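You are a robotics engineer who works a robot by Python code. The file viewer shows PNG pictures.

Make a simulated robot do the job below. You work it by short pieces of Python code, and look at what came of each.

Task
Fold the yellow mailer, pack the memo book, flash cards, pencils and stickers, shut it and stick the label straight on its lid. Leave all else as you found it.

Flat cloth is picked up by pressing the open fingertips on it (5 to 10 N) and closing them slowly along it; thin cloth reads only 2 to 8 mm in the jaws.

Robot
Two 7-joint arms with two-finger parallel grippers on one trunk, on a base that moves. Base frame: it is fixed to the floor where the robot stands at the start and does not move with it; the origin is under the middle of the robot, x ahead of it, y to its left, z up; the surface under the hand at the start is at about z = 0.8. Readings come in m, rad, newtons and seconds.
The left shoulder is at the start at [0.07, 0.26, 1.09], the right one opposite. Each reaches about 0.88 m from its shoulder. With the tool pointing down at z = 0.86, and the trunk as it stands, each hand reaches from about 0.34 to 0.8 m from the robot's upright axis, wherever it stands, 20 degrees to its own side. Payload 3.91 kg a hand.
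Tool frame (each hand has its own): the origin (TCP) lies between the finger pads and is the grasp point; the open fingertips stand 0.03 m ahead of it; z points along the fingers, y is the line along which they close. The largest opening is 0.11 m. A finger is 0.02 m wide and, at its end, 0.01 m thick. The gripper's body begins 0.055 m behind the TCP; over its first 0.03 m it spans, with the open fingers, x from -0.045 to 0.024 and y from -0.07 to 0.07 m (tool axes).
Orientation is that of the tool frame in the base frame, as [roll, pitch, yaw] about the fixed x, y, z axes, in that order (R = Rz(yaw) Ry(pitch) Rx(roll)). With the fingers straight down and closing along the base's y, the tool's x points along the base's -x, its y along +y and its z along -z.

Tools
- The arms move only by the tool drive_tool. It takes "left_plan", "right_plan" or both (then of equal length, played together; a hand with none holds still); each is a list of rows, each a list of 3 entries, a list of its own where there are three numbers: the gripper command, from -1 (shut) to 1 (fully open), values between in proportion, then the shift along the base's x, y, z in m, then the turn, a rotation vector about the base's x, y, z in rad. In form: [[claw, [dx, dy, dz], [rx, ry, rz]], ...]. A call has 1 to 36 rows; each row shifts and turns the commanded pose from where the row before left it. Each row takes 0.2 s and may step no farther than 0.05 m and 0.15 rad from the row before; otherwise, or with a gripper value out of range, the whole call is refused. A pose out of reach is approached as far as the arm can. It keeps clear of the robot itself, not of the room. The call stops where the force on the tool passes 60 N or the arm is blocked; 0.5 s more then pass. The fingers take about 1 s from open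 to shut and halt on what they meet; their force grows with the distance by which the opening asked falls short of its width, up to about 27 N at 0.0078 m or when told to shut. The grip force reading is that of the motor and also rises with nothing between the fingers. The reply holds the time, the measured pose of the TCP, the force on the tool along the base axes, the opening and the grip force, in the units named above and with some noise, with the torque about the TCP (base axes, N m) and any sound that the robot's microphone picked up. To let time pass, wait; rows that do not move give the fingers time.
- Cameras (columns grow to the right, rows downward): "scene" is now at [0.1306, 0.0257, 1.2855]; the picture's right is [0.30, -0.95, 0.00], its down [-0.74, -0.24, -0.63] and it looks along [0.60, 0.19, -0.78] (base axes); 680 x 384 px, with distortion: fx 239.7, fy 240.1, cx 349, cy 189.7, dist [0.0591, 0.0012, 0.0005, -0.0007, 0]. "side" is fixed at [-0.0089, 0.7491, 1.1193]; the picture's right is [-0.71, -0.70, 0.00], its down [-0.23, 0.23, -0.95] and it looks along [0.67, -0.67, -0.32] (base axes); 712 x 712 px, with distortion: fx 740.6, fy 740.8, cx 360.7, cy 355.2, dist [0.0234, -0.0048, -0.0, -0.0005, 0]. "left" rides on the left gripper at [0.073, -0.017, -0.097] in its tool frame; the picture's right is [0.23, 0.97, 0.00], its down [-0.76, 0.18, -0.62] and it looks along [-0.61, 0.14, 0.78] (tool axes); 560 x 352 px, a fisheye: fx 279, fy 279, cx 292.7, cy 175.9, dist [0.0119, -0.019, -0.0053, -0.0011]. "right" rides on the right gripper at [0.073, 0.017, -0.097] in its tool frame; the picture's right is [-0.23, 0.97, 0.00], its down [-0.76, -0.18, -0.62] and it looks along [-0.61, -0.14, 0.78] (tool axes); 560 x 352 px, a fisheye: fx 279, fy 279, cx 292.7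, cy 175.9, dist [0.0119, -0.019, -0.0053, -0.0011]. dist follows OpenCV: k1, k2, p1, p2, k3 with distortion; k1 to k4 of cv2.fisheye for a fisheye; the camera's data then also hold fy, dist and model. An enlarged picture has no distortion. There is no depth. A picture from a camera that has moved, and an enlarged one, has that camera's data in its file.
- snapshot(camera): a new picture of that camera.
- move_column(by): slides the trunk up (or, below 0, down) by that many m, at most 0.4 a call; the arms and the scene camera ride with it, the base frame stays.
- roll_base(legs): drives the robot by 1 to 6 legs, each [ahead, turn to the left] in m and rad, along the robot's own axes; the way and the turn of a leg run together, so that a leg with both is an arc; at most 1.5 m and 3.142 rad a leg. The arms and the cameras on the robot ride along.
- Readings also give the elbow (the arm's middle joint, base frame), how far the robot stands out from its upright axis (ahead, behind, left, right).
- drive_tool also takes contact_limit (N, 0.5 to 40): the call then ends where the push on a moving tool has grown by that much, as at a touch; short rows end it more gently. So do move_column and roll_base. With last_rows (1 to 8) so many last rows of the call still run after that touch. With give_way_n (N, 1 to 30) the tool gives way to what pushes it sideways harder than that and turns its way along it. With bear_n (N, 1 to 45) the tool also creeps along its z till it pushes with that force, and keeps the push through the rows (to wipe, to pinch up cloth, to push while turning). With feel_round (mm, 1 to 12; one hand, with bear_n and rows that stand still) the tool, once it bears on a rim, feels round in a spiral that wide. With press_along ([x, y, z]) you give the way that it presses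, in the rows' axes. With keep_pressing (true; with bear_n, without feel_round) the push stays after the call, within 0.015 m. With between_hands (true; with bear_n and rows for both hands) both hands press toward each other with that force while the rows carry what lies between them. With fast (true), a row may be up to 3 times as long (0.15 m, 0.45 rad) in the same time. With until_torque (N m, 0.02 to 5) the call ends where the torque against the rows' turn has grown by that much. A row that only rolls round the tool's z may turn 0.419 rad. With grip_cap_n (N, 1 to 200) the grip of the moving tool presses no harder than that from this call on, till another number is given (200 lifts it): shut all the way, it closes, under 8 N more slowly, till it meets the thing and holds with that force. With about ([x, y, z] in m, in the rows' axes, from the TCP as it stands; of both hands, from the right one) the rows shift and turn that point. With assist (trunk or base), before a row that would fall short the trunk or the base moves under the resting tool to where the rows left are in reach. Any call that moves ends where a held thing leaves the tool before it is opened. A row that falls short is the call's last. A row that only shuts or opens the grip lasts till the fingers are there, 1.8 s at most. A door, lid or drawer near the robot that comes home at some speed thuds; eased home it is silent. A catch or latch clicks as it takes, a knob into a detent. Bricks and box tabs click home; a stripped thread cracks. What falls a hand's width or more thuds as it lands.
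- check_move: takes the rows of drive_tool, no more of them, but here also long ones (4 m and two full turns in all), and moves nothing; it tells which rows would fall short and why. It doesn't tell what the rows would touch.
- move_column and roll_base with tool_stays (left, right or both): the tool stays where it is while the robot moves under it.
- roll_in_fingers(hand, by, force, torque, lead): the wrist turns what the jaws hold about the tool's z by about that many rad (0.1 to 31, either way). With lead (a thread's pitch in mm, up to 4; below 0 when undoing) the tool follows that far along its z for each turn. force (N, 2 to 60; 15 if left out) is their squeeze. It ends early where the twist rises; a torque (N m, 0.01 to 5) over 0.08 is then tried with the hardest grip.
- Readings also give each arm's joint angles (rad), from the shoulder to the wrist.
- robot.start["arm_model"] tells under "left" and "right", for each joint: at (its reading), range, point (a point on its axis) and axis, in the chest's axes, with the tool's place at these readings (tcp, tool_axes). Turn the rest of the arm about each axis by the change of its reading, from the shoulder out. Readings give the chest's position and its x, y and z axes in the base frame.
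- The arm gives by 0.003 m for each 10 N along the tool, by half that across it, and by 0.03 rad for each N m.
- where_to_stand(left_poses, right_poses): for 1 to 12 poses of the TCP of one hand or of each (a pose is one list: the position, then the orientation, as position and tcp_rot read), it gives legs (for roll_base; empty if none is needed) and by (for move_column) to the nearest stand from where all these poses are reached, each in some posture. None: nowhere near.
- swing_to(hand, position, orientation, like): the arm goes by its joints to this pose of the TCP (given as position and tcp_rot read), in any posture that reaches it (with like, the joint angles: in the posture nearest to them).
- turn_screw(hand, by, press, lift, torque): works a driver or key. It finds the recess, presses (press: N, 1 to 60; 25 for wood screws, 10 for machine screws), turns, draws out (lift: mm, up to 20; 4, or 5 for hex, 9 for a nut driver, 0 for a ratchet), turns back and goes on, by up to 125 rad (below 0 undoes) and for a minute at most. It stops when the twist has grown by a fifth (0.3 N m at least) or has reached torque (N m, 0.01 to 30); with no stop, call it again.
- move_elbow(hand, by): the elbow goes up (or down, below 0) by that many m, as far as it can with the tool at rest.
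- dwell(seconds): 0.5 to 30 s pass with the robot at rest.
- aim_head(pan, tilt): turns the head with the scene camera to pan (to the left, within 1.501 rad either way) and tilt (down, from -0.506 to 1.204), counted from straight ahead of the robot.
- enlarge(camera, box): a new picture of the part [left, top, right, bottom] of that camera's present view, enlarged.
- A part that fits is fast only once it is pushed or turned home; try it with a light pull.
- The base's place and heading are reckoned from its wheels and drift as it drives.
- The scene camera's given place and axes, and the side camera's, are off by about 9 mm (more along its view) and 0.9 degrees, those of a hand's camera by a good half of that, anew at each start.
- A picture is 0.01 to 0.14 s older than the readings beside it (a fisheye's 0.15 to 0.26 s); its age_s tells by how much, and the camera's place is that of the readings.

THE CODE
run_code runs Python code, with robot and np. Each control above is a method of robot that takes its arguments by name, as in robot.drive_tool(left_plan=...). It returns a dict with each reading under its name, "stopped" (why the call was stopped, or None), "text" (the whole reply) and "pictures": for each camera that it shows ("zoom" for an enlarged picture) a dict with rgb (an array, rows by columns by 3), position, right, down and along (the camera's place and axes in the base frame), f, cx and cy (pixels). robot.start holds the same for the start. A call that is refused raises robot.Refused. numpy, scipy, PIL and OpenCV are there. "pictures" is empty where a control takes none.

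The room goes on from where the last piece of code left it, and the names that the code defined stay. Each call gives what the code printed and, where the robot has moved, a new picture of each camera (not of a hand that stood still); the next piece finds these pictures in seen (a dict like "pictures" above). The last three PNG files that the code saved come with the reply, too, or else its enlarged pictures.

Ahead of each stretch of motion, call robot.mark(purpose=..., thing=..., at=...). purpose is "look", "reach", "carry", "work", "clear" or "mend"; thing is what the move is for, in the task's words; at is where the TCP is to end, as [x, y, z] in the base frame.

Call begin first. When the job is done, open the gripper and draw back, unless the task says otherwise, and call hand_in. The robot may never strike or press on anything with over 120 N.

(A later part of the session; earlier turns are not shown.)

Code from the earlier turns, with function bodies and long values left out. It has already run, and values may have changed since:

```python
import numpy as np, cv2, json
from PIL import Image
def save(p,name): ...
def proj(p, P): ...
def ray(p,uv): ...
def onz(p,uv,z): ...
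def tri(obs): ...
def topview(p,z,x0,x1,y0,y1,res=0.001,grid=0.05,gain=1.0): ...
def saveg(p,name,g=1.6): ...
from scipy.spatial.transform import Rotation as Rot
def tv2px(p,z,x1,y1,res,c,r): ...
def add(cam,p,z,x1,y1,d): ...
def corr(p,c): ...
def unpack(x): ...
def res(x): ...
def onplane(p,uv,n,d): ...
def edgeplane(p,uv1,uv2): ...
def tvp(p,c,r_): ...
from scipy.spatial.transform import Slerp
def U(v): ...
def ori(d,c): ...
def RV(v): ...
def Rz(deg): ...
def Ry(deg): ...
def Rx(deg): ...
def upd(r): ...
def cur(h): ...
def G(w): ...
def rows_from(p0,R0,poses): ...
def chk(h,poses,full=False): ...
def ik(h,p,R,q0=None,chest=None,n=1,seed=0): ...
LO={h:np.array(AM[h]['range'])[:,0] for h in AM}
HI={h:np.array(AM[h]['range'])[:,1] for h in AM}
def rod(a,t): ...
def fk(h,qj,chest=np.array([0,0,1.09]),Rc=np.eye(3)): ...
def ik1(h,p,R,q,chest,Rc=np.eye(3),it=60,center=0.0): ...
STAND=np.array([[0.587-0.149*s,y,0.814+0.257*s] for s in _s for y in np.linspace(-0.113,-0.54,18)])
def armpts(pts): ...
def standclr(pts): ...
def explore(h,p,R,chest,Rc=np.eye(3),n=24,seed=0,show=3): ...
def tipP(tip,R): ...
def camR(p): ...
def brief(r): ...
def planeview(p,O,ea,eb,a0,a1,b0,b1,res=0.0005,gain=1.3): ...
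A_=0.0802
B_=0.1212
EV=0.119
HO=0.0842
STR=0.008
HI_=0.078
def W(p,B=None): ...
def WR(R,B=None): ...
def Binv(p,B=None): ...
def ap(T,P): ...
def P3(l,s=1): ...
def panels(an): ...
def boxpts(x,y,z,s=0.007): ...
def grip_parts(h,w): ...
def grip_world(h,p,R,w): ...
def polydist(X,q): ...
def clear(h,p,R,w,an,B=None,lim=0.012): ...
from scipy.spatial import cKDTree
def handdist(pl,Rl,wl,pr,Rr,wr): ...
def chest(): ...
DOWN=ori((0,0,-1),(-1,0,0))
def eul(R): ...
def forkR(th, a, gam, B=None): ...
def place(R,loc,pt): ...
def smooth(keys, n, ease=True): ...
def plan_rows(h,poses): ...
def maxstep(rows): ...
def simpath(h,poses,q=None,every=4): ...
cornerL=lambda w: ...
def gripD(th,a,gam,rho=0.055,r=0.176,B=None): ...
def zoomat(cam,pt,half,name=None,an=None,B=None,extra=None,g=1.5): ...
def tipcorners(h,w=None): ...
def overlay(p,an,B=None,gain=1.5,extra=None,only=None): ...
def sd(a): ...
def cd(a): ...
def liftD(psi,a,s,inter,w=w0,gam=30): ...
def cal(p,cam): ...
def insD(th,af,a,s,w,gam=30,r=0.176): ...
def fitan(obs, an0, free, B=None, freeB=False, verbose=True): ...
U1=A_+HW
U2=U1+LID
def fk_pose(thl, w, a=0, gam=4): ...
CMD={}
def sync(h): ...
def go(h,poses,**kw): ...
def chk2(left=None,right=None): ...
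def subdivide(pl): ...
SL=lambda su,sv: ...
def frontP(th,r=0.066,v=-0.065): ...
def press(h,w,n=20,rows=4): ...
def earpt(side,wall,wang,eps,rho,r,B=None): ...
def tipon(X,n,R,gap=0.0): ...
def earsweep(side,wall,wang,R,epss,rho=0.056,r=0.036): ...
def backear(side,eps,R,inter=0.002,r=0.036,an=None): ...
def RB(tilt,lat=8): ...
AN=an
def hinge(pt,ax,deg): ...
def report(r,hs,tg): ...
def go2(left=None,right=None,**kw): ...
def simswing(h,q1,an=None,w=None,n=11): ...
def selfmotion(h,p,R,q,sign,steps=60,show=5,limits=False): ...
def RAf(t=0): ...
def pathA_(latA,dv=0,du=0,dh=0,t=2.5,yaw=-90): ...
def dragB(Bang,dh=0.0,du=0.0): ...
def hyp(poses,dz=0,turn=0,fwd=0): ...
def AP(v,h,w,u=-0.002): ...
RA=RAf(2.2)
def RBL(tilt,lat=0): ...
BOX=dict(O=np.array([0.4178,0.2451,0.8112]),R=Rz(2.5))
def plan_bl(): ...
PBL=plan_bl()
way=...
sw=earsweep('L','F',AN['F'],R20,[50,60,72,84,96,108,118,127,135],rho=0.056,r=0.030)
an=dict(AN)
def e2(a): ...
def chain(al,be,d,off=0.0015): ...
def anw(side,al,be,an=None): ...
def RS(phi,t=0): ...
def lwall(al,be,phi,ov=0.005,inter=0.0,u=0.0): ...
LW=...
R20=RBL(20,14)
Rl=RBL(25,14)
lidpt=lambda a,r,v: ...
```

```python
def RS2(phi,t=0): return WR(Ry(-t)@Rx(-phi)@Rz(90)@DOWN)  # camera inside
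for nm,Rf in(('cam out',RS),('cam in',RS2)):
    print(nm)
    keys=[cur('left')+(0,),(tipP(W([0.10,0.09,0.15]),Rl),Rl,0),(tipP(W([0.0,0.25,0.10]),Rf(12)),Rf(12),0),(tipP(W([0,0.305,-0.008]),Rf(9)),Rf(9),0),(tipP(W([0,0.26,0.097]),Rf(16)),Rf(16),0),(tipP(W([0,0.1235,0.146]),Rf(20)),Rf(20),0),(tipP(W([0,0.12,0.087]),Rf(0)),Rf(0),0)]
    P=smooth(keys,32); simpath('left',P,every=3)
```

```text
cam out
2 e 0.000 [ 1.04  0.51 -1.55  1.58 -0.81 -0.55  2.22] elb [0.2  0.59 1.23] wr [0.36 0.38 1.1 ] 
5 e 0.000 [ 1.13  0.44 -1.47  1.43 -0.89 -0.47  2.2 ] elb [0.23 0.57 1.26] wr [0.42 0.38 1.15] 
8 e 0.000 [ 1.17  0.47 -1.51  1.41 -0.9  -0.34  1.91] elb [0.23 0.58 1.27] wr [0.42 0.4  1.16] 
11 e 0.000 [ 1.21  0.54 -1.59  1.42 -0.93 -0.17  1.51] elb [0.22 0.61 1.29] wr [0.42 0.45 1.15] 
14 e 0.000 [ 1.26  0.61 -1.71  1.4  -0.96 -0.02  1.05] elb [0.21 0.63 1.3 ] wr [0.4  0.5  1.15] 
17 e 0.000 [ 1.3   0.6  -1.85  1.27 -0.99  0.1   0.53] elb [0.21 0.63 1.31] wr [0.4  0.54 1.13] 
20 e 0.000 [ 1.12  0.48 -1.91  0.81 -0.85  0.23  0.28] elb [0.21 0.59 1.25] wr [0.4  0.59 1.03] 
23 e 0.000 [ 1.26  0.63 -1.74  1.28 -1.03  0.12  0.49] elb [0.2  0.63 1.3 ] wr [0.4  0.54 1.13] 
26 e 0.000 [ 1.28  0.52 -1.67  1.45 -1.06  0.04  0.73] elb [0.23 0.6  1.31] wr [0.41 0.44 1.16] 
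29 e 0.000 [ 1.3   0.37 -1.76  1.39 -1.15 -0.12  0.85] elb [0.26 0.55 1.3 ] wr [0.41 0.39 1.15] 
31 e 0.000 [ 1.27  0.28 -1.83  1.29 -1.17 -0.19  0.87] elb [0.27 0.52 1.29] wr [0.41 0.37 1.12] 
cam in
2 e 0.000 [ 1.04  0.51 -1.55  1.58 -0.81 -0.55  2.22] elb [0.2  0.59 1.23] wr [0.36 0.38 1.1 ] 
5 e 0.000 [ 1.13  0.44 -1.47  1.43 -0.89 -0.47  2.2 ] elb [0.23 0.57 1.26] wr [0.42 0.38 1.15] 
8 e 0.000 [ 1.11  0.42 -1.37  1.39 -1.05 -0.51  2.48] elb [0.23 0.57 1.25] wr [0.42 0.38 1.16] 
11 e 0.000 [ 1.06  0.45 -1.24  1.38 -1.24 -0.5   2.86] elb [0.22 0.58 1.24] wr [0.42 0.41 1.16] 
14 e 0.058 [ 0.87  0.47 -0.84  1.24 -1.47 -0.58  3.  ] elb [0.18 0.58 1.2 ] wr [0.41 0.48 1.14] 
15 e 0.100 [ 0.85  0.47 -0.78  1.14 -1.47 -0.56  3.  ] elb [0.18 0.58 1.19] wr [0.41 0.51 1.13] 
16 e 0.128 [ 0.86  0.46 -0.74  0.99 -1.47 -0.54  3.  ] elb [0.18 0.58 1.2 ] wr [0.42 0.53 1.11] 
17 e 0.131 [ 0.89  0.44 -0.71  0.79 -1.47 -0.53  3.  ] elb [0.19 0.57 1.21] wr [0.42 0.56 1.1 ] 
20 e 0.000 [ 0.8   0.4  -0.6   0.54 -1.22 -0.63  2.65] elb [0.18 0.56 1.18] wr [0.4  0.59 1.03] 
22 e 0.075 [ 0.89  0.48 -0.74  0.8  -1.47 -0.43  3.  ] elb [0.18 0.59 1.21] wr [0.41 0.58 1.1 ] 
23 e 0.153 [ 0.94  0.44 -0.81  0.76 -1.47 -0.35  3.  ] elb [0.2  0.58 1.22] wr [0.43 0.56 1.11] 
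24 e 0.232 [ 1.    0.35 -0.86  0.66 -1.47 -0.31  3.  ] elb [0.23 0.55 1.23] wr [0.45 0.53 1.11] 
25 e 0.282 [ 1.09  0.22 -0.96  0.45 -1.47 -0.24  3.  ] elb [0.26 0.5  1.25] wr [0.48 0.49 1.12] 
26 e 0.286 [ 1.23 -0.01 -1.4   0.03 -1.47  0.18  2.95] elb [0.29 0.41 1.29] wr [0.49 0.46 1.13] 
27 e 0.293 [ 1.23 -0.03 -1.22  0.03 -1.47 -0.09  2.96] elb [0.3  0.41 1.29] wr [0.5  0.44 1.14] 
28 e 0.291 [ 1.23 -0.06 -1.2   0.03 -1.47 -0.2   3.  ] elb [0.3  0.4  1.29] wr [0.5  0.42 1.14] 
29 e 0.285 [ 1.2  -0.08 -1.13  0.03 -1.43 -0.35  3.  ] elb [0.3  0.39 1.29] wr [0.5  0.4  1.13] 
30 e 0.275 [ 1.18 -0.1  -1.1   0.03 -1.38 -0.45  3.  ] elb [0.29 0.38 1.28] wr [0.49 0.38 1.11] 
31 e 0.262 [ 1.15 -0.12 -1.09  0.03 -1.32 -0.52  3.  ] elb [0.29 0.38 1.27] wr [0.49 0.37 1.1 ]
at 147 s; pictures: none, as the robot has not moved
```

```python
def RR(t,phi=0): return WR(Rx(phi)@Ry(-t)@DOWN)
for t0 in (30,38):
    keys=[cur('right')+(0.103,),(tipP(W([0,-0.15,0.12]),RA),RA,0.06),(tipP(W([0,-0.26,0.05]),RR(t0,5)),RR(t0,5),0),(tipP(W([0,-0.305,0.002]),RR(t0,5)),RR(t0,5),0),(tipP(W([0,-0.26,0.097]),RR(t0,8)),RR(t0,8),0),
      (tipP(W([0,-0.13,0.146]),RR(25,10)),RR(25,10),0),(tipP(W([0,-0.085,0.087]),RR(20,8)),RR(20,8),0.07),(tipP(W([0,-0.117,0.03]),RR(15,0)),RR(15,0),0.01)]
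    P=smooth(keys,36); print(t0); simpath('right',P,every=3)
    print('hand-stand',min(cKDTree(STAND).query(np.vstack(list(grip_world('right',*q).values())))[0].min() for q in P))
```

```text
30
2 e 0.000 [ 0.38 -0.02 -0.52  1.6   0.53 -2.01  1.68] elb [ 0.19 -0.08  1.07] wr [0.43 0.09 1.15] stand 0.19
5 e 0.000 [ 0.34  0.03 -0.53  1.67  0.45 -1.98  1.56] elb [ 0.18 -0.1   1.06] wr [0.42 0.07 1.15] stand 0.19
8 e 0.000 [ 0.29  0.1  -0.56  1.75  0.37 -1.91  1.42] elb [ 0.17 -0.12  1.05] wr [0.4  0.06 1.14] stand 0.18
11 e 0.000 [ 0.23  0.16 -0.58  1.82  0.28 -1.78  1.25] elb [ 0.15 -0.15  1.05] wr [0.37 0.05 1.13] stand 0.17
14 e 0.000 [ 0.14  0.23 -0.58  1.86  0.18 -1.59  1.05] elb [ 0.13 -0.19  1.04] wr [0.35 0.02 1.1 ] stand 0.16
17 e 0.000 [ 0.02  0.29 -0.48  1.86  0.02 -1.33  0.81] elb [ 0.09 -0.22  1.04] wr [ 0.33 -0.02  1.06] stand 0.14
20 e 0.000 [-0.08  0.32 -0.31  1.72 -0.16 -1.04  0.75] elb [ 0.06 -0.24  1.04] wr [ 0.32 -0.08  1.  ] stand 0.14
23 e 0.000 [-0.05  0.13 -0.11  1.99 -0.49 -1.37  0.84] elb [ 0.06 -0.17  1.03] wr [ 0.32 -0.04  1.1 ] stand 0.12
26 e 0.000 [ 0.09  0.03 -0.29  1.98 -0.46 -1.59  0.95] elb [ 0.1  -0.12  1.03] wr [0.33 0.05 1.15] stand 0.18
29 e 0.000 [ 0.22  0.01 -0.49  1.79 -0.42 -1.58  1.1 ] elb [ 0.14 -0.1   1.04] wr [0.34 0.11 1.13] stand 0.21
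32 e 0.000 [ 0.27  0.03 -0.59  1.58 -0.39 -1.51  1.15] elb [ 0.16 -0.1   1.05] wr [0.35 0.13 1.08] stand 0.21
35 e 0.000 [ 0.29  0.05 -0.6   1.48 -0.4  -1.5   1.13] elb [ 0.17 -0.11  1.05] wr [0.37 0.13 1.05] stand 0.19
hand-stand 0.045860181126169144
38
2 e 0.000 [ 0.38 -0.02 -0.52  1.6   0.53 -2.01  1.67] elb [ 0.19 -0.08  1.07] wr [0.43 0.09 1.15] stand 0.19
5 e 0.000 [ 0.35  0.05 -0.56  1.68  0.46 -1.97  1.58] elb [ 0.19 -0.1   1.06] wr [0.42 0.08 1.15] stand 0.19
8 e 0.000 [ 0.3   0.13 -0.62  1.77  0.37 -1.89  1.47] elb [ 0.17 -0.14  1.05] wr [0.39 0.07 1.14] stand 0.18
11 e 0.000 [ 0.25  0.23 -0.7   1.84  0.28 -1.74  1.37] elb [ 0.16 -0.18  1.05] wr [0.36 0.05 1.12] stand 0.17
14 e 0.000 [ 0.22  0.38 -0.81  1.88  0.19 -1.53  1.29] elb [ 0.15 -0.23  1.06] wr [0.33 0.03 1.09] stand 0.17
17 e 0.000 [ 0.29  0.59 -1.09  1.87  0.21 -1.25  1.26] elb [ 0.18 -0.3   1.1 ] wr [ 0.3  -0.02  1.05] stand 0.16
20 e 0.000 [ 0.26  0.7  -1.17  1.73  0.24 -0.94  1.25] elb [ 0.17 -0.33  1.11] wr [ 0.3  -0.08  0.99] stand 0.16
23 e 0.000 [ 0.27  0.66 -0.94  2.02 -0.14 -1.24  1.42] elb [ 0.17 -0.32  1.11] wr [ 0.3  -0.04  1.09] stand 0.14
26 e 0.000 [ 0.12  0.02 -0.22  1.97 -0.89 -1.56  1.31] elb [ 0.11 -0.12  1.03] wr [0.32 0.04 1.14] stand 0.16
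29 e 0.000 [ 0.23 -0.04 -0.37  1.77 -0.81 -1.59  1.37] elb [ 0.14 -0.08  1.05] wr [0.34 0.11 1.13] stand 0.19
32 e 0.000 [ 0.32  0.03 -0.55  1.55 -0.74 -1.49  1.45] elb [ 0.17 -0.1   1.06] wr [0.35 0.13 1.08] stand 0.19
35 e 0.000 [ 0.34  0.06 -0.58  1.44 -0.72 -1.48  1.44] elb [ 0.18 -0.11  1.06] wr [0.37 0.13 1.05] stand 0.17
hand-stand 0.05890240447928415
at 147 s; pictures: none, as the robot has not moved
```

```python
t0=32
keys=[cur('right')+(0.103,),(tipP(W([0,-0.15,0.13]),RA),RA,0.06),(tipP(W([0,-0.26,0.065]),RR(t0,5)),RR(t0,5),0),(tipP(W([0,-0.305,0.017]),RR(t0,5)),RR(t0,5),0),(tipP(W([0,-0.26,0.11]),RR(t0,8)),RR(t0,8),0),
      (tipP(W([0,-0.13,0.16]),RR(25,10)),RR(25,10),0),(tipP(W([0,-0.085,0.10]),RR(20,8)),RR(20,8),0.07),(tipP(W([0,-0.117,0.045]),RR(15,0)),RR(15,0),0.01)]
print(chk2(right=smooth(keys,36)))
# left: release ear, push lid, go to flap edge
Rl=RBL(27,14)
lidn=lambda a: BOX['R']@panels({'B':AN['B'],'lid':a})[1]['lid'][:3,2]
def lidpose(a,gap=0): return (tipon(W(lidpt(a,0.055,0.092)),-lidn(a),Rl,gap),Rl,0.0)
k1=[cur('left')+(0.,)]+[(tipP(W(q),R20),R20,0.0) for q in [(-0.038,0.106,0.045),(-0.037,0.127,0.047),(-0.036,0.146,0.060),(-0.015,0.145,0.100)]]+[(tipP(W([0.045,0.11,0.128]),Rl),Rl,0.),lidpose(8,0.006),lidpose(-8)]
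P1=smooth(k1,16)
for i,(p,R,w) in enumerate(P1):
    an=dict(AN); an['lid']=8 if i<13 else -8
    print(i,Binv(p+0.03*R[:,2]).round(3),clear('left',p,R,0,an),round(handdist(p,R,0,*cur('right'),0.103),3))
R9=RS(9)
pre=(LW[0][0]+BOX['R']@np.array([0,0.011,-0.0165]),R9,0.0)
Rm=Rot.from_matrix([Rl,R9]); SLp=Slerp([0,1],Rm)
k2=[lidpose(-8),(tipP(W([0.075,0.125,0.128]),SLp(0.1).as_matrix()),SLp(0.1).as_matrix(),0.),(tipP(W([0.02,0.24,0.10]),SLp(0.65).as_matrix()),SLp(0.65).as_matrix(),0.),(pre[0]+[0,0,0.035],R9,0.),(pre[0]+[0,0,0.006],R9,0.)]
P2=smooth(k2,17)
an=dict(AN); an['lid']=-8
for i,(p,R,w) in enumerate(P2): print(i,Binv(p+0.03*R[:,2]).round(3),clear('left',p,R,0,an))
print(chk2(left=P1+P2))
```

```text
every row is in reach
0 [-0.039  0.101  0.044] {'f+:eFL': 0} 0.098
1 [-0.038  0.111  0.046] {'f+:eFL': 0, 'f-:eFL': 7} 0.106
2 [-0.037  0.125  0.047] {'f+:eFL': 0, 'f-:eFL': 0} 0.117
3 [-0.036  0.141  0.053] {'f+:eFL': 6, 'f-:eFL': 0} 0.128
4 [-0.035  0.146  0.066] {'f+:eFL': 10, 'f-:eFL': 0} 0.128
5 [-0.026  0.146  0.086] {'f+:eFL': 8, 'f-:eFL': 1} 0.12
6 [-0.014  0.145  0.101] {} 0.114
7 [-0.    0.14  0.11] {} 0.107
8 [0.015 0.13  0.118] {} 0.095
9 [0.031 0.118 0.124] {} 0.083
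10 [0.047 0.109 0.128] {} 0.072
11 [0.062 0.1   0.132] {} 0.063
12 [0.076 0.094 0.135] {} 0.056
13 [0.089 0.092 0.136] {} 0.056
14 [0.1   0.092 0.135] {'f+:lid': 8, 'f-:lid': 9} 0.058
15 [0.109 0.092 0.134] {'f+:lid': 0, 'f+:dL': 9, 'f-:lid': 1} 0.06
0 [0.098 0.101 0.133] {'f+:lid': 9, 'f+:dL': 9, 'f-:lid': 10}
1 [0.085 0.113 0.13 ] {}
2 [0.074 0.127 0.128] {}
3 [0.065 0.141 0.125] {}
4 [0.056 0.156 0.122] {}
5 [0.047 0.172 0.119] {}
6 [0.04  0.189 0.115] {}
7 [0.033 0.206 0.111] {}
8 [0.026 0.223 0.106] {}
9 [0.02 0.24 0.1 ] {}
10 [0.014 0.258 0.092] {}
11 [0.009 0.277 0.08 ] {}
12 [0.005 0.293 0.066] {}
13 [0.002 0.304 0.05 ] {}
14 [0.    0.309 0.034] {}
15 [-0.     0.31   0.018] {}
16 [-0.     0.31  -0.003] {'f+:iL': 9, 'f+:z': 7, 'f-:iL': 9, 'f-:z': 7}
every row is in reach
at 147 s; pictures: scene, side
```

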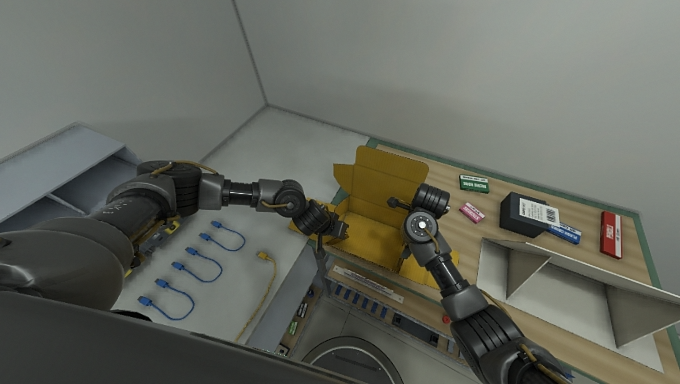

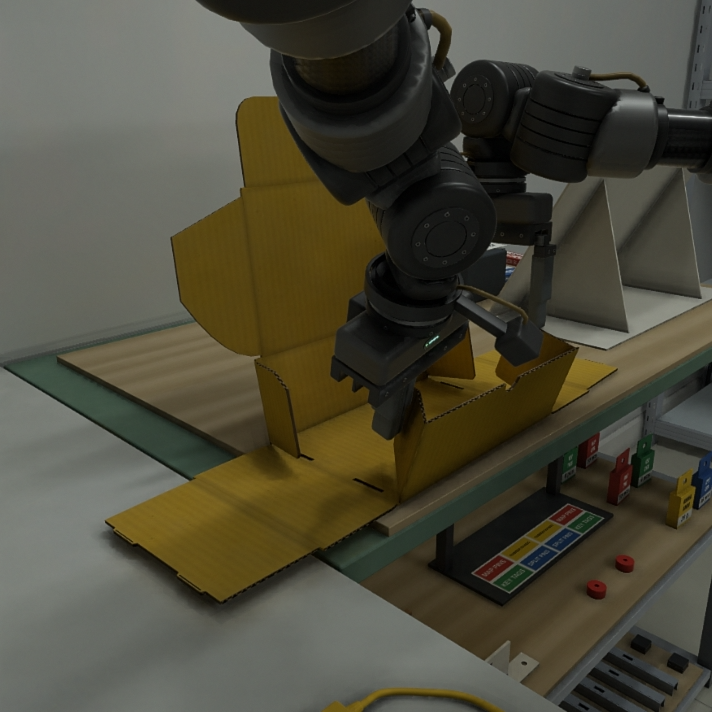

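```python
Rl=RBL(27,21)
k1=[cur('left')+(0.,)]+[(tipP(W(q),R20),R20,0.0) for q in [(-0.038,0.106,0.045),(-0.038,0.129,0.046),(-0.043,0.153,0.050),(-0.036,0.159,0.085),(-0.005,0.146,0.112)]]+[(tipP(W([0.045,0.118,0.128]),Rl),Rl,0.),lidpose(8,0.006),lidpose(-9)]
P1=smooth(k1,16)
print([round(handdist(p,R,0,*cur('right'),0.103),3) for p,R,w in P1[-5:]])
SLp=Slerp([0,1],Rot.from_matrix([Rl,R9]))
k2=[lidpose(-9),(tipP(W([0.075,0.125,0.128]),SLp(0.1).as_matrix()),SLp(0.1).as_matrix(),0.),(tipP(W([0.02,0.24,0.10]),SLp(0.65).as_matrix()),SLp(0.65).as_matrix(),0.),(pre[0]+[0,0,0.035],R9,0.),(pre[0]+[0,0,0.006],R9,0.)]
P2=smooth(k2,17)
t=chk2(left=P1+[P1[-1]]+P2); print(t)
if t.startswith('every'):
    robot.mark(purpose='work',thing='yellow mailer: lid leaned back',at=[float(x) for x in P1[-1][0]])
    r=go('left',P1)
    if r['ok']:
        robot.mark(purpose='reach',thing='yellow mailer: left side flap',at=[float(x) for x in P2[-1][0]])
        r=go('left',P2)
an=dict(AN); an['lid']=-8
zl=zoomat('left',W([0.0,0.28,0.0]),150,'a.png',an)
zs=zoomat('side',W([0.0,0.2,0.03]),200,'b.png',an)
zc=zoomat('scene',W([0.05,0.05,0.08]),110,'c.png',an)
```

```text
[0.079, 0.067, 0.065, 0.067, 0.069]
every row is in reach
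stopped: None
left [0.5049 0.3511 0.9716] err mm [-4.2  0.3  1.2] rot err [ 0.2  0.1 -0.2] open 0.0002 gf 21.3
   left F [-2.8, 0.3, 0.0] T [0.02, 0.08, -0.01] q [ 1.12  0.49 -1.55  1.41 -0.68 -0.35  2.15] elb [0.22 0.59 1.25] 
   right F [3.1, 0.3, 27.9] T [0.03, -0.07, 0.06] q [ 0.42 -0.07 -0.66  1.42  0.89 -1.9   1.45] elb [ 0.2  -0.05  1.07] 29
stopped: None
left [0.4033 0.5605 0.8369] err mm [-0.8  0.9 -1. ] rot err [-0.1  0.   0.1] open 0.0002 gf 20.9
   left F [-0.7, -0.1, -0.1] T [0.03, 0.01, 0.01] q [ 1.18  0.46 -2.15  0.85 -0.7   0.32  0.44] elb [0.22 0.58 1.26] 
   right F [-0.2, -0.8, 28.8] T [0.05, 0.17, 0.11] q [ 0.42 -0.07 -0.65  1.41  0.88 -1.9   1.45] elb [ 0.2  -0.05  1.08] 29
at 154 s; pictures: scene, left, side, a.png, b.png, c.png
```

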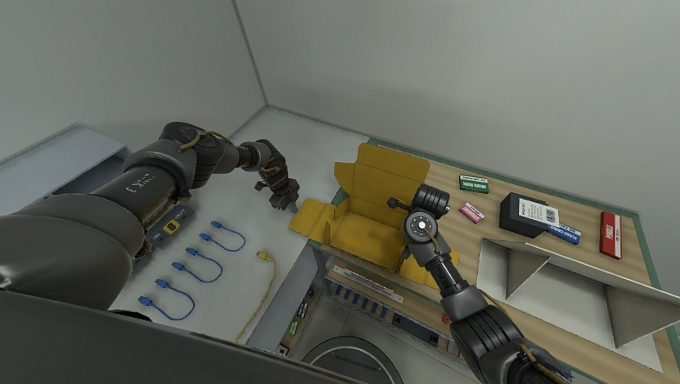

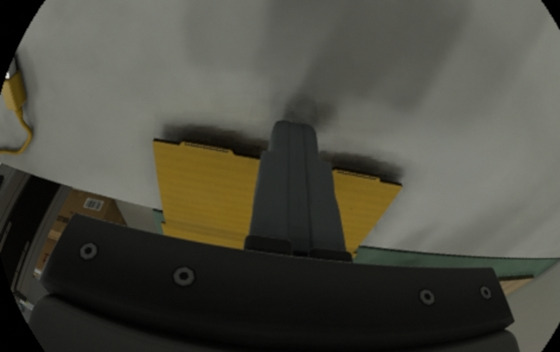

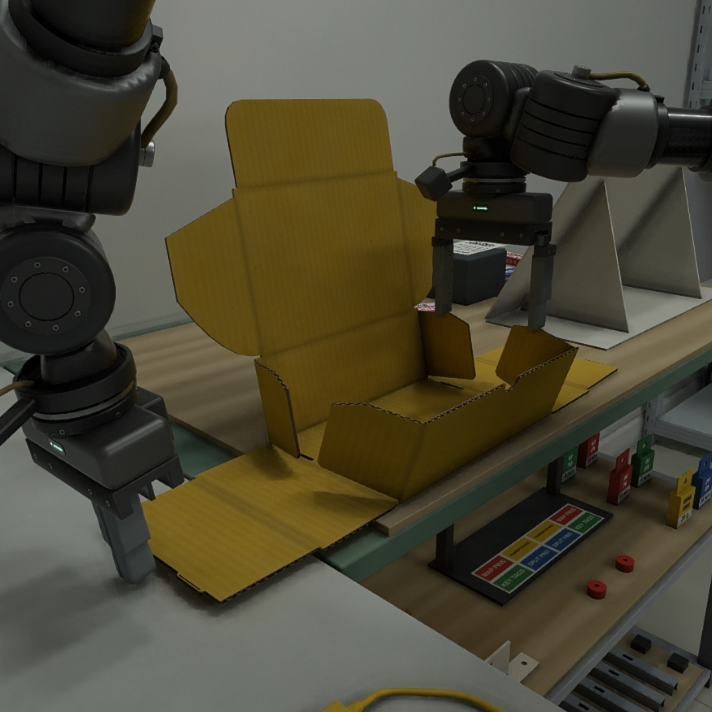

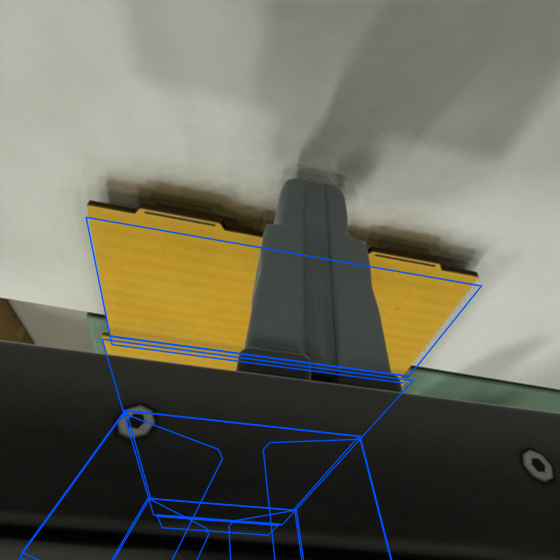

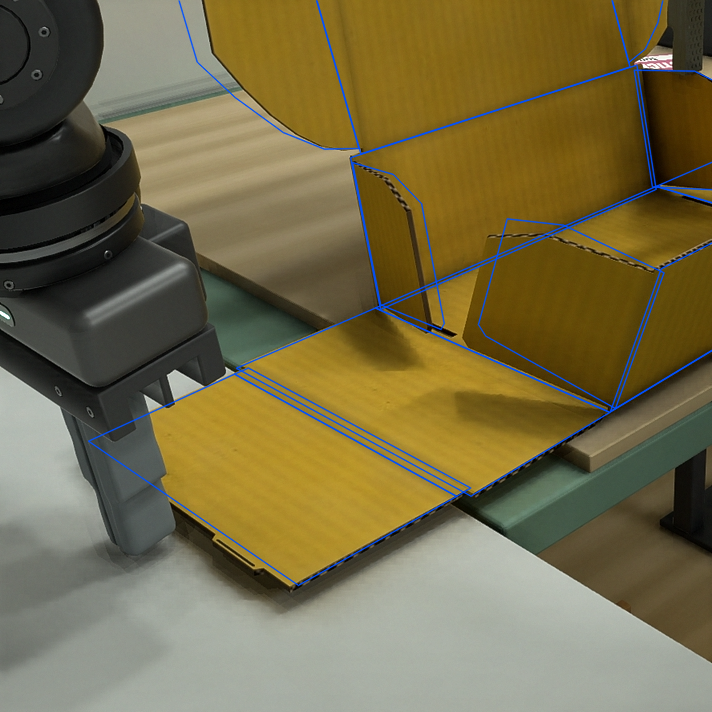

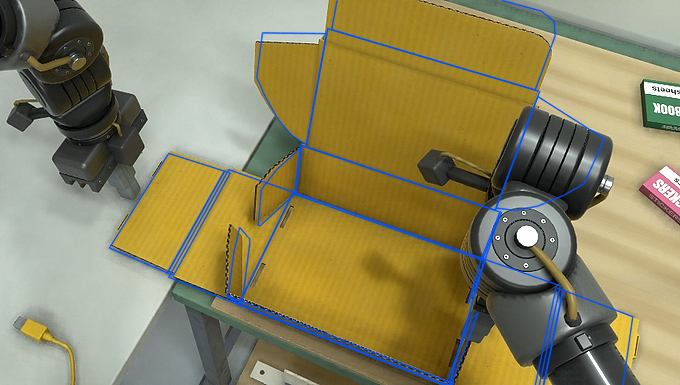

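```python
X=tri([(zl,(88,207)),(zs,(293,585))]); print(X, Binv(X[0] if isinstance(X,tuple) else X))
for uv in [(88,207),(478,277),(88,202),(478,273)]:
    print(uv,[Binv(onz(zl,uv,0.8112+dz)).round(4) for dz in(0,-0.003)])
obs=[(zc,'tk',(U2,.1075),(334,27)),(zc,'dL',(U1+.123,.186),(255,42)),(zc,'dL',(U1+.066,.186),(255,80)),(zs,'dL',(U1+.066,.186),(213,55)),
(zs,'eFL',(-A_-.068,.194),(488,237)),(zs,'eBL',(A_+.066,.194),(410,210)),(zc,'eFL',(-A_-.068,.194),(232,225)),(zc,'eBL',(A_+.066,.194),(254,188))]
an1,_=fitan(obs,an,['lid','dL','eFL','eBL'])
Image.fromarray(np.clip(zl['rgb']*1.3,0,255).astype(np.uint8)).resize((1120,1120),Image.BICUBIC).crop((100,300,1050,700)).save('a.png')
```

```text
(array([0.3324, 0.5355, 0.8106]), [0.0013033849178596126, 0.001303384917859539]) [-0.0726  0.2938 -0.0006]
(88, 207) [array([-0.072 ,  0.2962,  0.    ]), array([-0.0736,  0.2933, -0.003 ])]
(478, 277) [array([0.0698, 0.2958, 0.    ]), array([ 0.0723,  0.2928, -0.003 ])]
(88, 202) [array([-0.0716,  0.2985,  0.    ]), array([-0.0732,  0.2956, -0.003 ])]
(478, 273) [array([0.0686, 0.2979, 0.    ]), array([ 0.0711,  0.2949, -0.003 ])]
{'lid': -9.1, 'dL': 7.7, 'eFL': 66.7, 'eBL': 69.7}  res [2.5 5.7 5.  0.7 4.8 1.7 3.4 2.8]
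at 154 s; pictures: a.png
```

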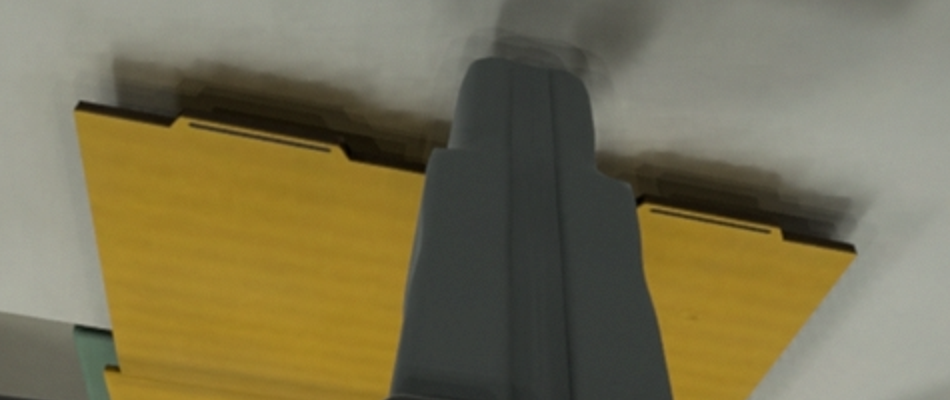

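```python
an=dict(AN); an.update({'lid':2,'dL':0,'eFL':67,'eBL':70})
zs2=zoomat('side',W([0.12,0.05,0.2]),190,'a.png',an)
zc2=zoomat('scene',W([0.12,0.03,0.2]),80,'b.png',an)
```

```text
at 154 s; pictures: a.png, b.png
```

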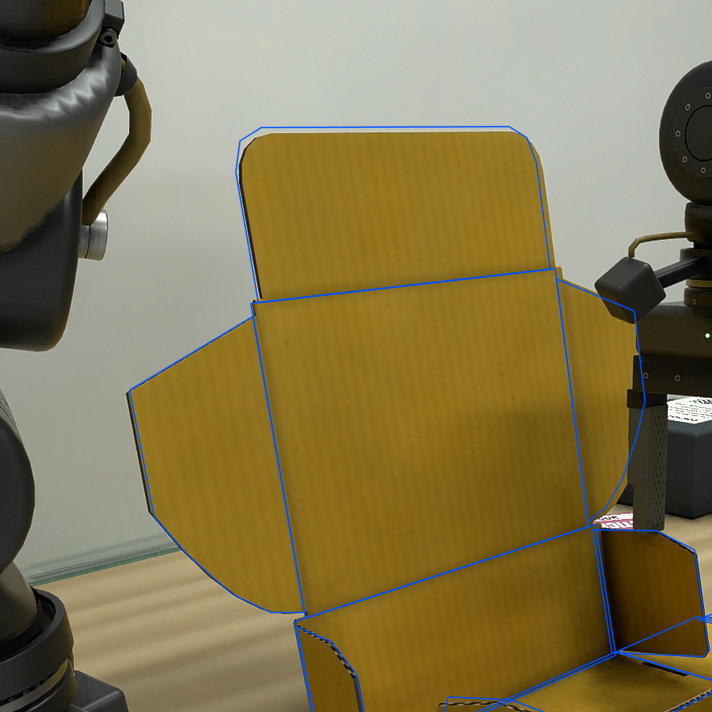

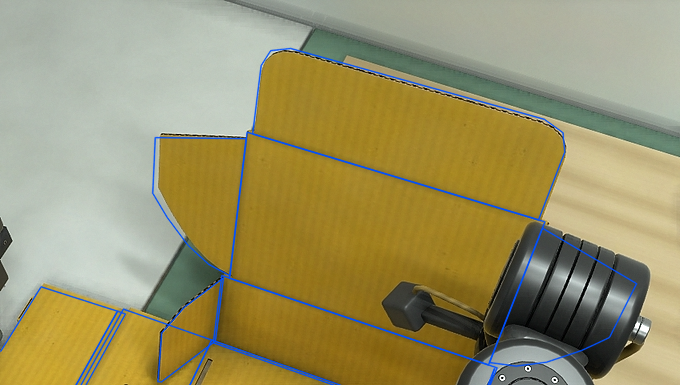

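```python
AN.update({'lid':2,'dL':-5,'eFL':67,'eBL':70}); HI_=0.080
p0,R0=CMD['left']; print(Binv(tipcorners('left',0)).round(4))
robot.mark(purpose='reach',thing='yellow mailer: left side flap',at=[float(x) for x in p0+[0,-0.005,-0.007]])
vin=-BOX['R'][:,1]
r=go('left',[(p0+vin*0.003+[0,0,-0.004],R0,0),(p0+vin*0.004+[0,0,-0.0075],R0,0)],contact_limit=3)
print(Binv(tipcorners('left',0)).round(4))
```

```text
[[-0.0008  0.3209 -0.0055]
 [ 0.0092  0.3209 -0.0055]
 [-0.0007  0.3011 -0.0024]
 [ 0.0093  0.3012 -0.0024]
 [-0.0008  0.3209 -0.0055]
 [-0.0108  0.3209 -0.0055]
 [-0.0007  0.3011 -0.0024]
 [-0.0107  0.3011 -0.0023]]
stopped: stopped in row 2 (left hand): the force on the tool changed by as much as was asked; the commanded pose now lies on the row's line, as far along as the tool got
left [0.4033 0.5581 0.8308] err mm [-0.9  2.5  0.4] rot err [ 0.  -0.1  0.2] open 0.0002 gf 21.1
   left F [-0.5, 0.8, -0.3] T [-0.03, -0.02, 0.0] q [ 1.17  0.45 -2.15  0.83 -0.69  0.32  0.44] elb [0.22 0.58 1.25] 
   right F [-1.0, -0.7, 28.9] T [0.03, 0.15, 0.1] q [ 0.42 -0.07 -0.65  1.41  0.88 -1.9   1.45] elb [ 0.2  -0.05  1.08] 29
[[-0.0008  0.3185 -0.0116]
 [ 0.0092  0.3185 -0.0116]
 [-0.0007  0.2988 -0.0085]
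 [ 0.0093  0.2988 -0.0085]
 [-0.0008  0.3185 -0.0116]
 [-0.0108  0.3185 -0.0116]
 [-0.0007  0.2988 -0.0085]
 [-0.0107  0.2987 -0.0085]]
at 156 s; pictures: scene, left, side
```

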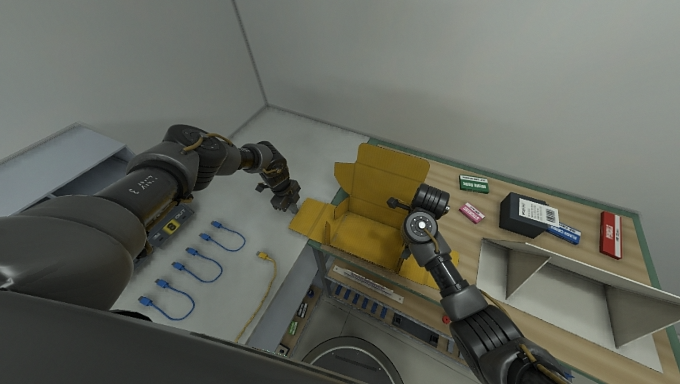

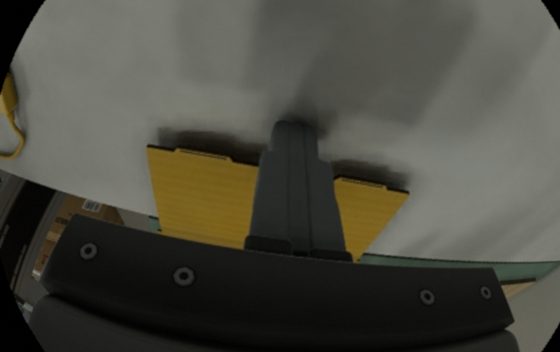

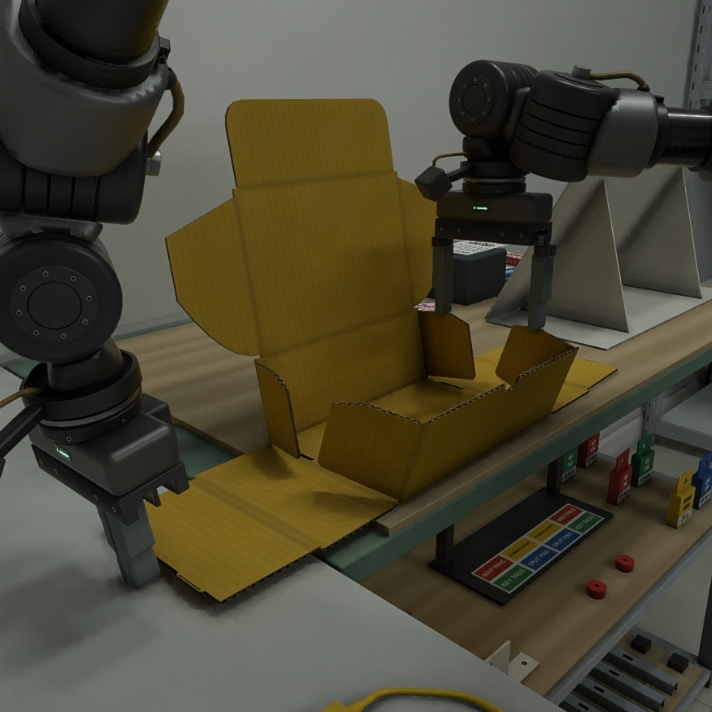

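```python
pt=p0+vin*0.004+[0,0,-0.0075]; CMD['left']=(pt+[0,0.0002,0.0004],R0)
LWa=[lwall(a,b,f,ov=0.005,inter=i) for a,b,f,i in [(-1.0,0,9,0.0035),(1,4,9,0.004),(4,9,12,0.004),(9,12,16,0.0035),(15,14,20,0.003),(21,16,23,0.002)]]
for p,R,w in LWa: print(Binv(p+R@np.array([-0.01,0,0.03])).round(4),Binv(p+R@np.array([0.01,0,0.03])).round(4))
robot.mark(purpose='work',thing='yellow mailer: left side wall up',at=[float(x) for x in LWa[-1][0]])
r=go('left',LWa)
an=anw('L',21,16)
zs=zoomat('side',W([0.0,0.22,0.04]),200,'a.png',an)
```

```text
[-0.      0.2891 -0.0109] [-0.      0.3088 -0.0141]
[-0.      0.2884  0.0009] [-0.      0.3082 -0.0022]
[-0.      0.2864  0.0172] [-0.      0.3059  0.013 ]
[0.     0.2824 0.0362] [0.     0.3017 0.0307]
[-0.      0.2759  0.0561] [-0.      0.2947  0.0492]
[-0.      0.2676  0.0749] [-0.      0.2861  0.0671]
stopped: None
left [0.4038 0.5355 0.9112] err mm [-1.4  2.1  1.4] rot err [ 0.2 -0.   0.2] open 0.0002 gf 21.1
   left F [0.0, 0.8, -0.4] T [0.04, 0.01, 0.0] q [ 1.28  0.62 -2.03  1.07 -0.74  0.44  0.43] elb [0.2  0.63 1.3 ] 
   right F [-0.4, -0.7, 29.1] T [0.02, 0.16, 0.11] q [ 0.42 -0.07 -0.65  1.41  0.88 -1.9   1.44] elb [ 0.2  -0.05  1.08] 29
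at 157 s; pictures: scene, left, side, a.png
```

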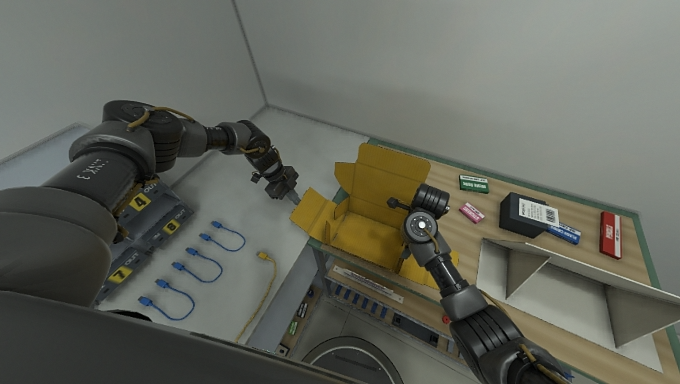

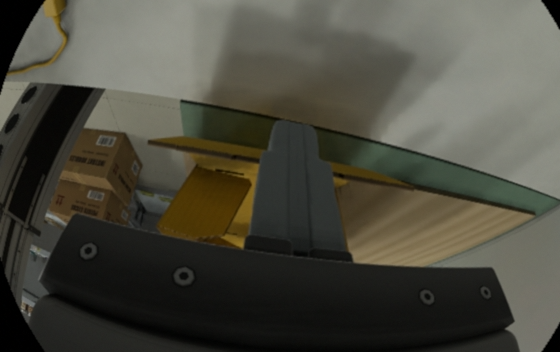

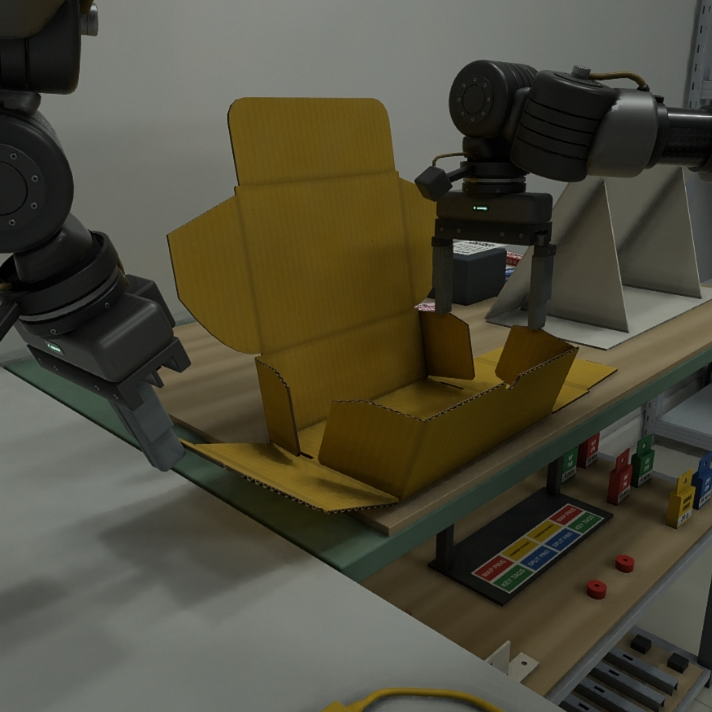

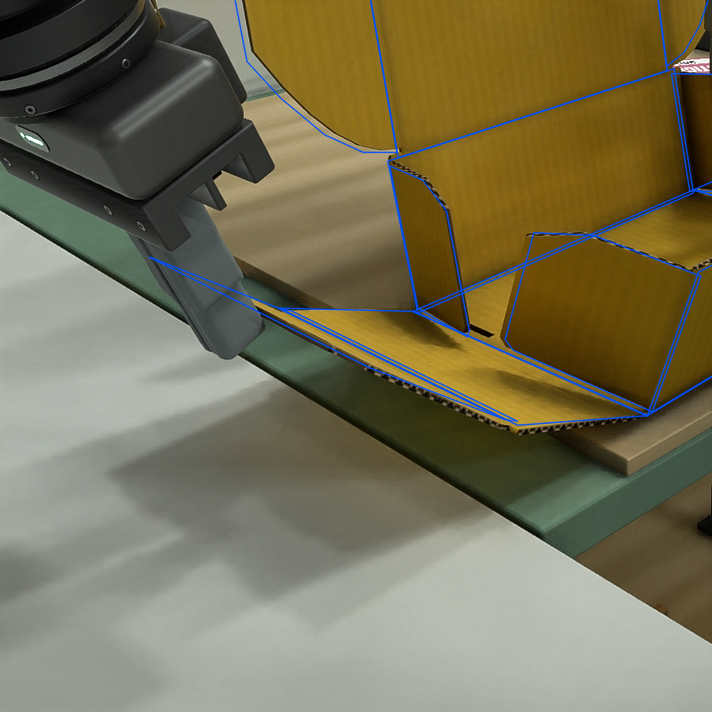

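```python
AB=[(28,18,24),(35,21,24),(42,25,24),(49,30,24),(56,36,23),(62,42,22),(68,47,21),(74,51,20)]
LWb=[lwall(a,b,f,ov=0.006,inter=0.002) for a,b,f in AB]
print(chk2(left=LWb), round(handdist(*LWb[-1],*cur('right'),0.103),3))
robot.mark(purpose='work',thing='yellow mailer: left side wall up',at=[float(x) for x in LWb[-1][0]])
r=go('left',LWb)
an=anw('L',74,51); an.update({'eFL':84,'eBL':86})
zs=zoomat('side',W([0.0,0.13,0.07]),200,'a.png',an)
zc=zoomat('scene',W([0.0,0.05,0.05]),80,'b.png',an)
```

```text
every row is in reach 0.108
stopped: None
left [0.411  0.3657 0.9848] err mm [-1.6  1.2  0. ] rot err [ 0.2  0.1 -0.3] open 0.0002 gf 21.3
   left F [-0.8, 0.5, 0.3] T [0.06, -0.04, -0.01] q [ 1.41  0.48 -1.94  1.49 -0.86  0.12  0.87] elb [0.25 0.59 1.34] 
   right F [0.3, 0.0, 28.3] T [0.04, 0.19, 0.06] q [ 0.42 -0.07 -0.65  1.41  0.88 -1.9   1.44] elb [ 0.2  -0.05  1.07] 29
at 159 s; pictures: scene, left, side, a.png, b.png
```

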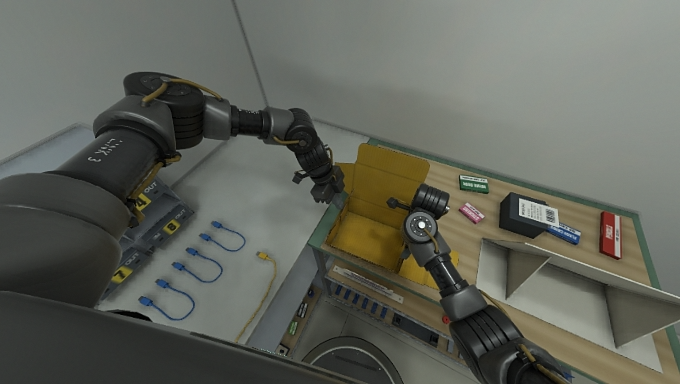

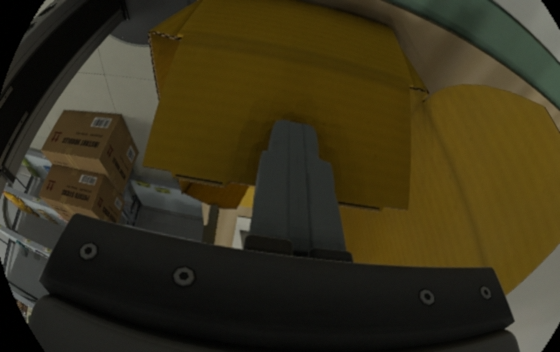

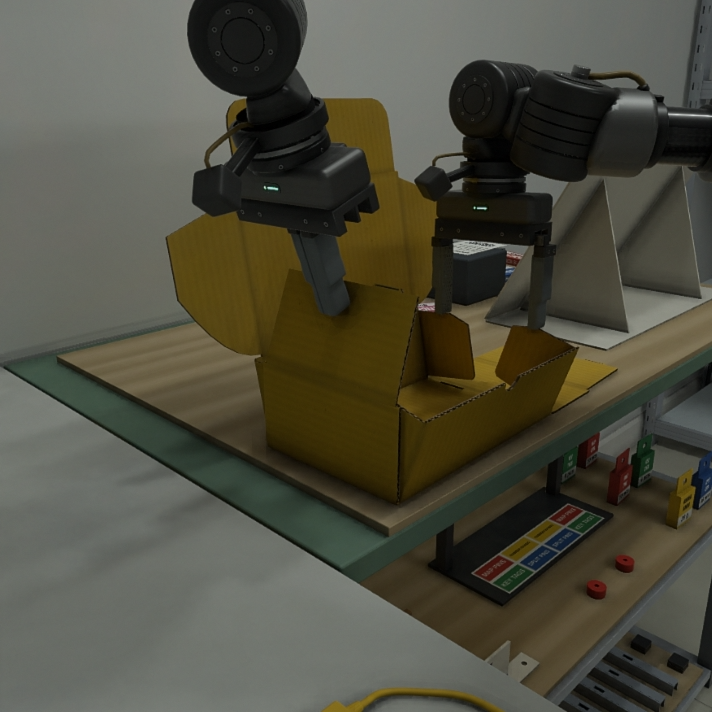

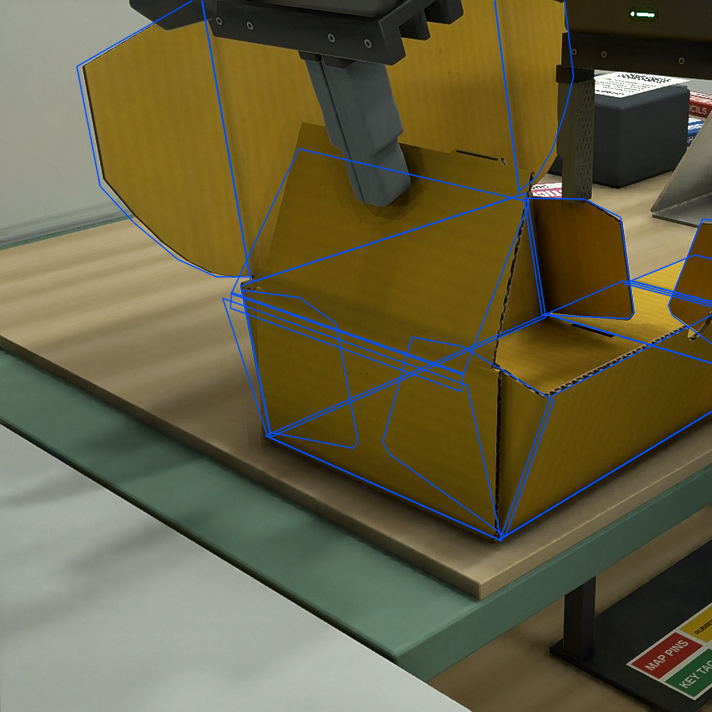

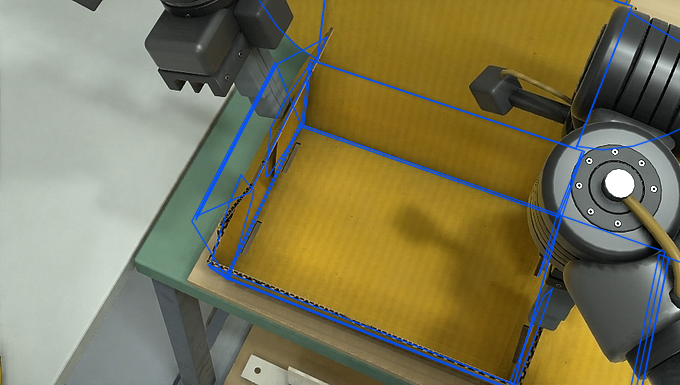

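```python
print(Binv(tipcorners('right')).round(4))
def Kpt(side,wall,wang,eps,B=None):
    s=1 if side=='L' else -1; su=-1 if wall=='F' else 1; _,T=panels({wall:wang,'e'+wall+side:eps})
    return ap(T['e'+wall+side],[su*(A_+0.0785),s*(EV+0.049),-0.0015])
print(Kpt('L','F',71.4,80),Kpt('L','B',77.5,80),Kpt('L','F',90,90))
RLA=RS(0,1.4); print((BOX['R'].T@RLA).round(3))
def inn(v,h,phi): R=RS(phi); return (W([0,v,h])-R@np.array([-0.01,0,0.03]),R)
k=[CMD['left']+(0.,),inn(0.135,0.152,20)+(0.,),inn(0.165,0.155,18)+(0.,),inn(0.188,0.159,14)+(0.,),inn(0.186,0.174,9)+(0.,),inn(0.155,0.174,4)+(0.06,),(tipP(W([-0.005,0.128,0.15]),RLA),RLA,0.099),(tipP(W([-0.005,0.126,0.108]),RLA),RLA,0.099)]
P=smooth(k,17)
an=anw('L',56,18); an.update({'eFL':78,'eBL':80})
for i,q in enumerate(P): print(i,Binv(q[0]+0.03*q[1][:,2]).round(3),round(q[2],3),clear('left',*q,an))
print(chk2(left=P))
```

```text
[[ 0.0484 -0.1051  0.0843]
 [ 0.0584 -0.1046  0.084 ]
 [ 0.0494 -0.1251  0.0833]
 [ 0.0593 -0.1246  0.083 ]
 [-0.0533 -0.1101  0.0874]
 [-0.0633 -0.1106  0.0877]
 [-0.0524 -0.1301  0.0864]
 [-0.0623 -0.1306  0.0867]]
[-0.0595  0.1275  0.0883] [0.0501 0.1275 0.0856] [-0.0312  0.119   0.077 ]
[[-0.     1.     0.024]
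 [ 1.     0.     0.   ]
 [-0.     0.024 -1.   ]]
0 [-0.     0.118  0.146] 0.0 {}
1 [-0.     0.128  0.147] 0.0 {}
2 [-0.     0.141  0.148] 0.0 {}
3 [-0.     0.156  0.15 ] 0.0 {}
4 [-0.     0.172  0.152] 0.0 {'f+:iL': 9, 'f-:iL': 9}
5 [0.    0.189 0.154] 0.0 {'f+:iL': 2, 'f-:iL': 2}
6 [0.    0.198 0.158] 0.0 {'f+:iL': 7, 'f-:iL': 7}
7 [0.    0.197 0.171] 0.0 {}
8 [0.    0.189 0.173] 0.02 {}
9 [0.    0.172 0.173] 0.048 {}
10 [-0.001  0.156  0.172] 0.068 {}
11 [-0.003  0.139  0.164] 0.082 {}
12 [-0.005  0.129  0.153] 0.095 {}
13 [-0.005  0.127  0.142] 0.099 {}
14 [-0.005  0.126  0.13 ] 0.099 {}
15 [-0.005  0.126  0.118] 0.099 {}
16 [-0.005  0.126  0.108] 0.099 {}
every row is in reach
at 159 s; pictures: scene, side
```

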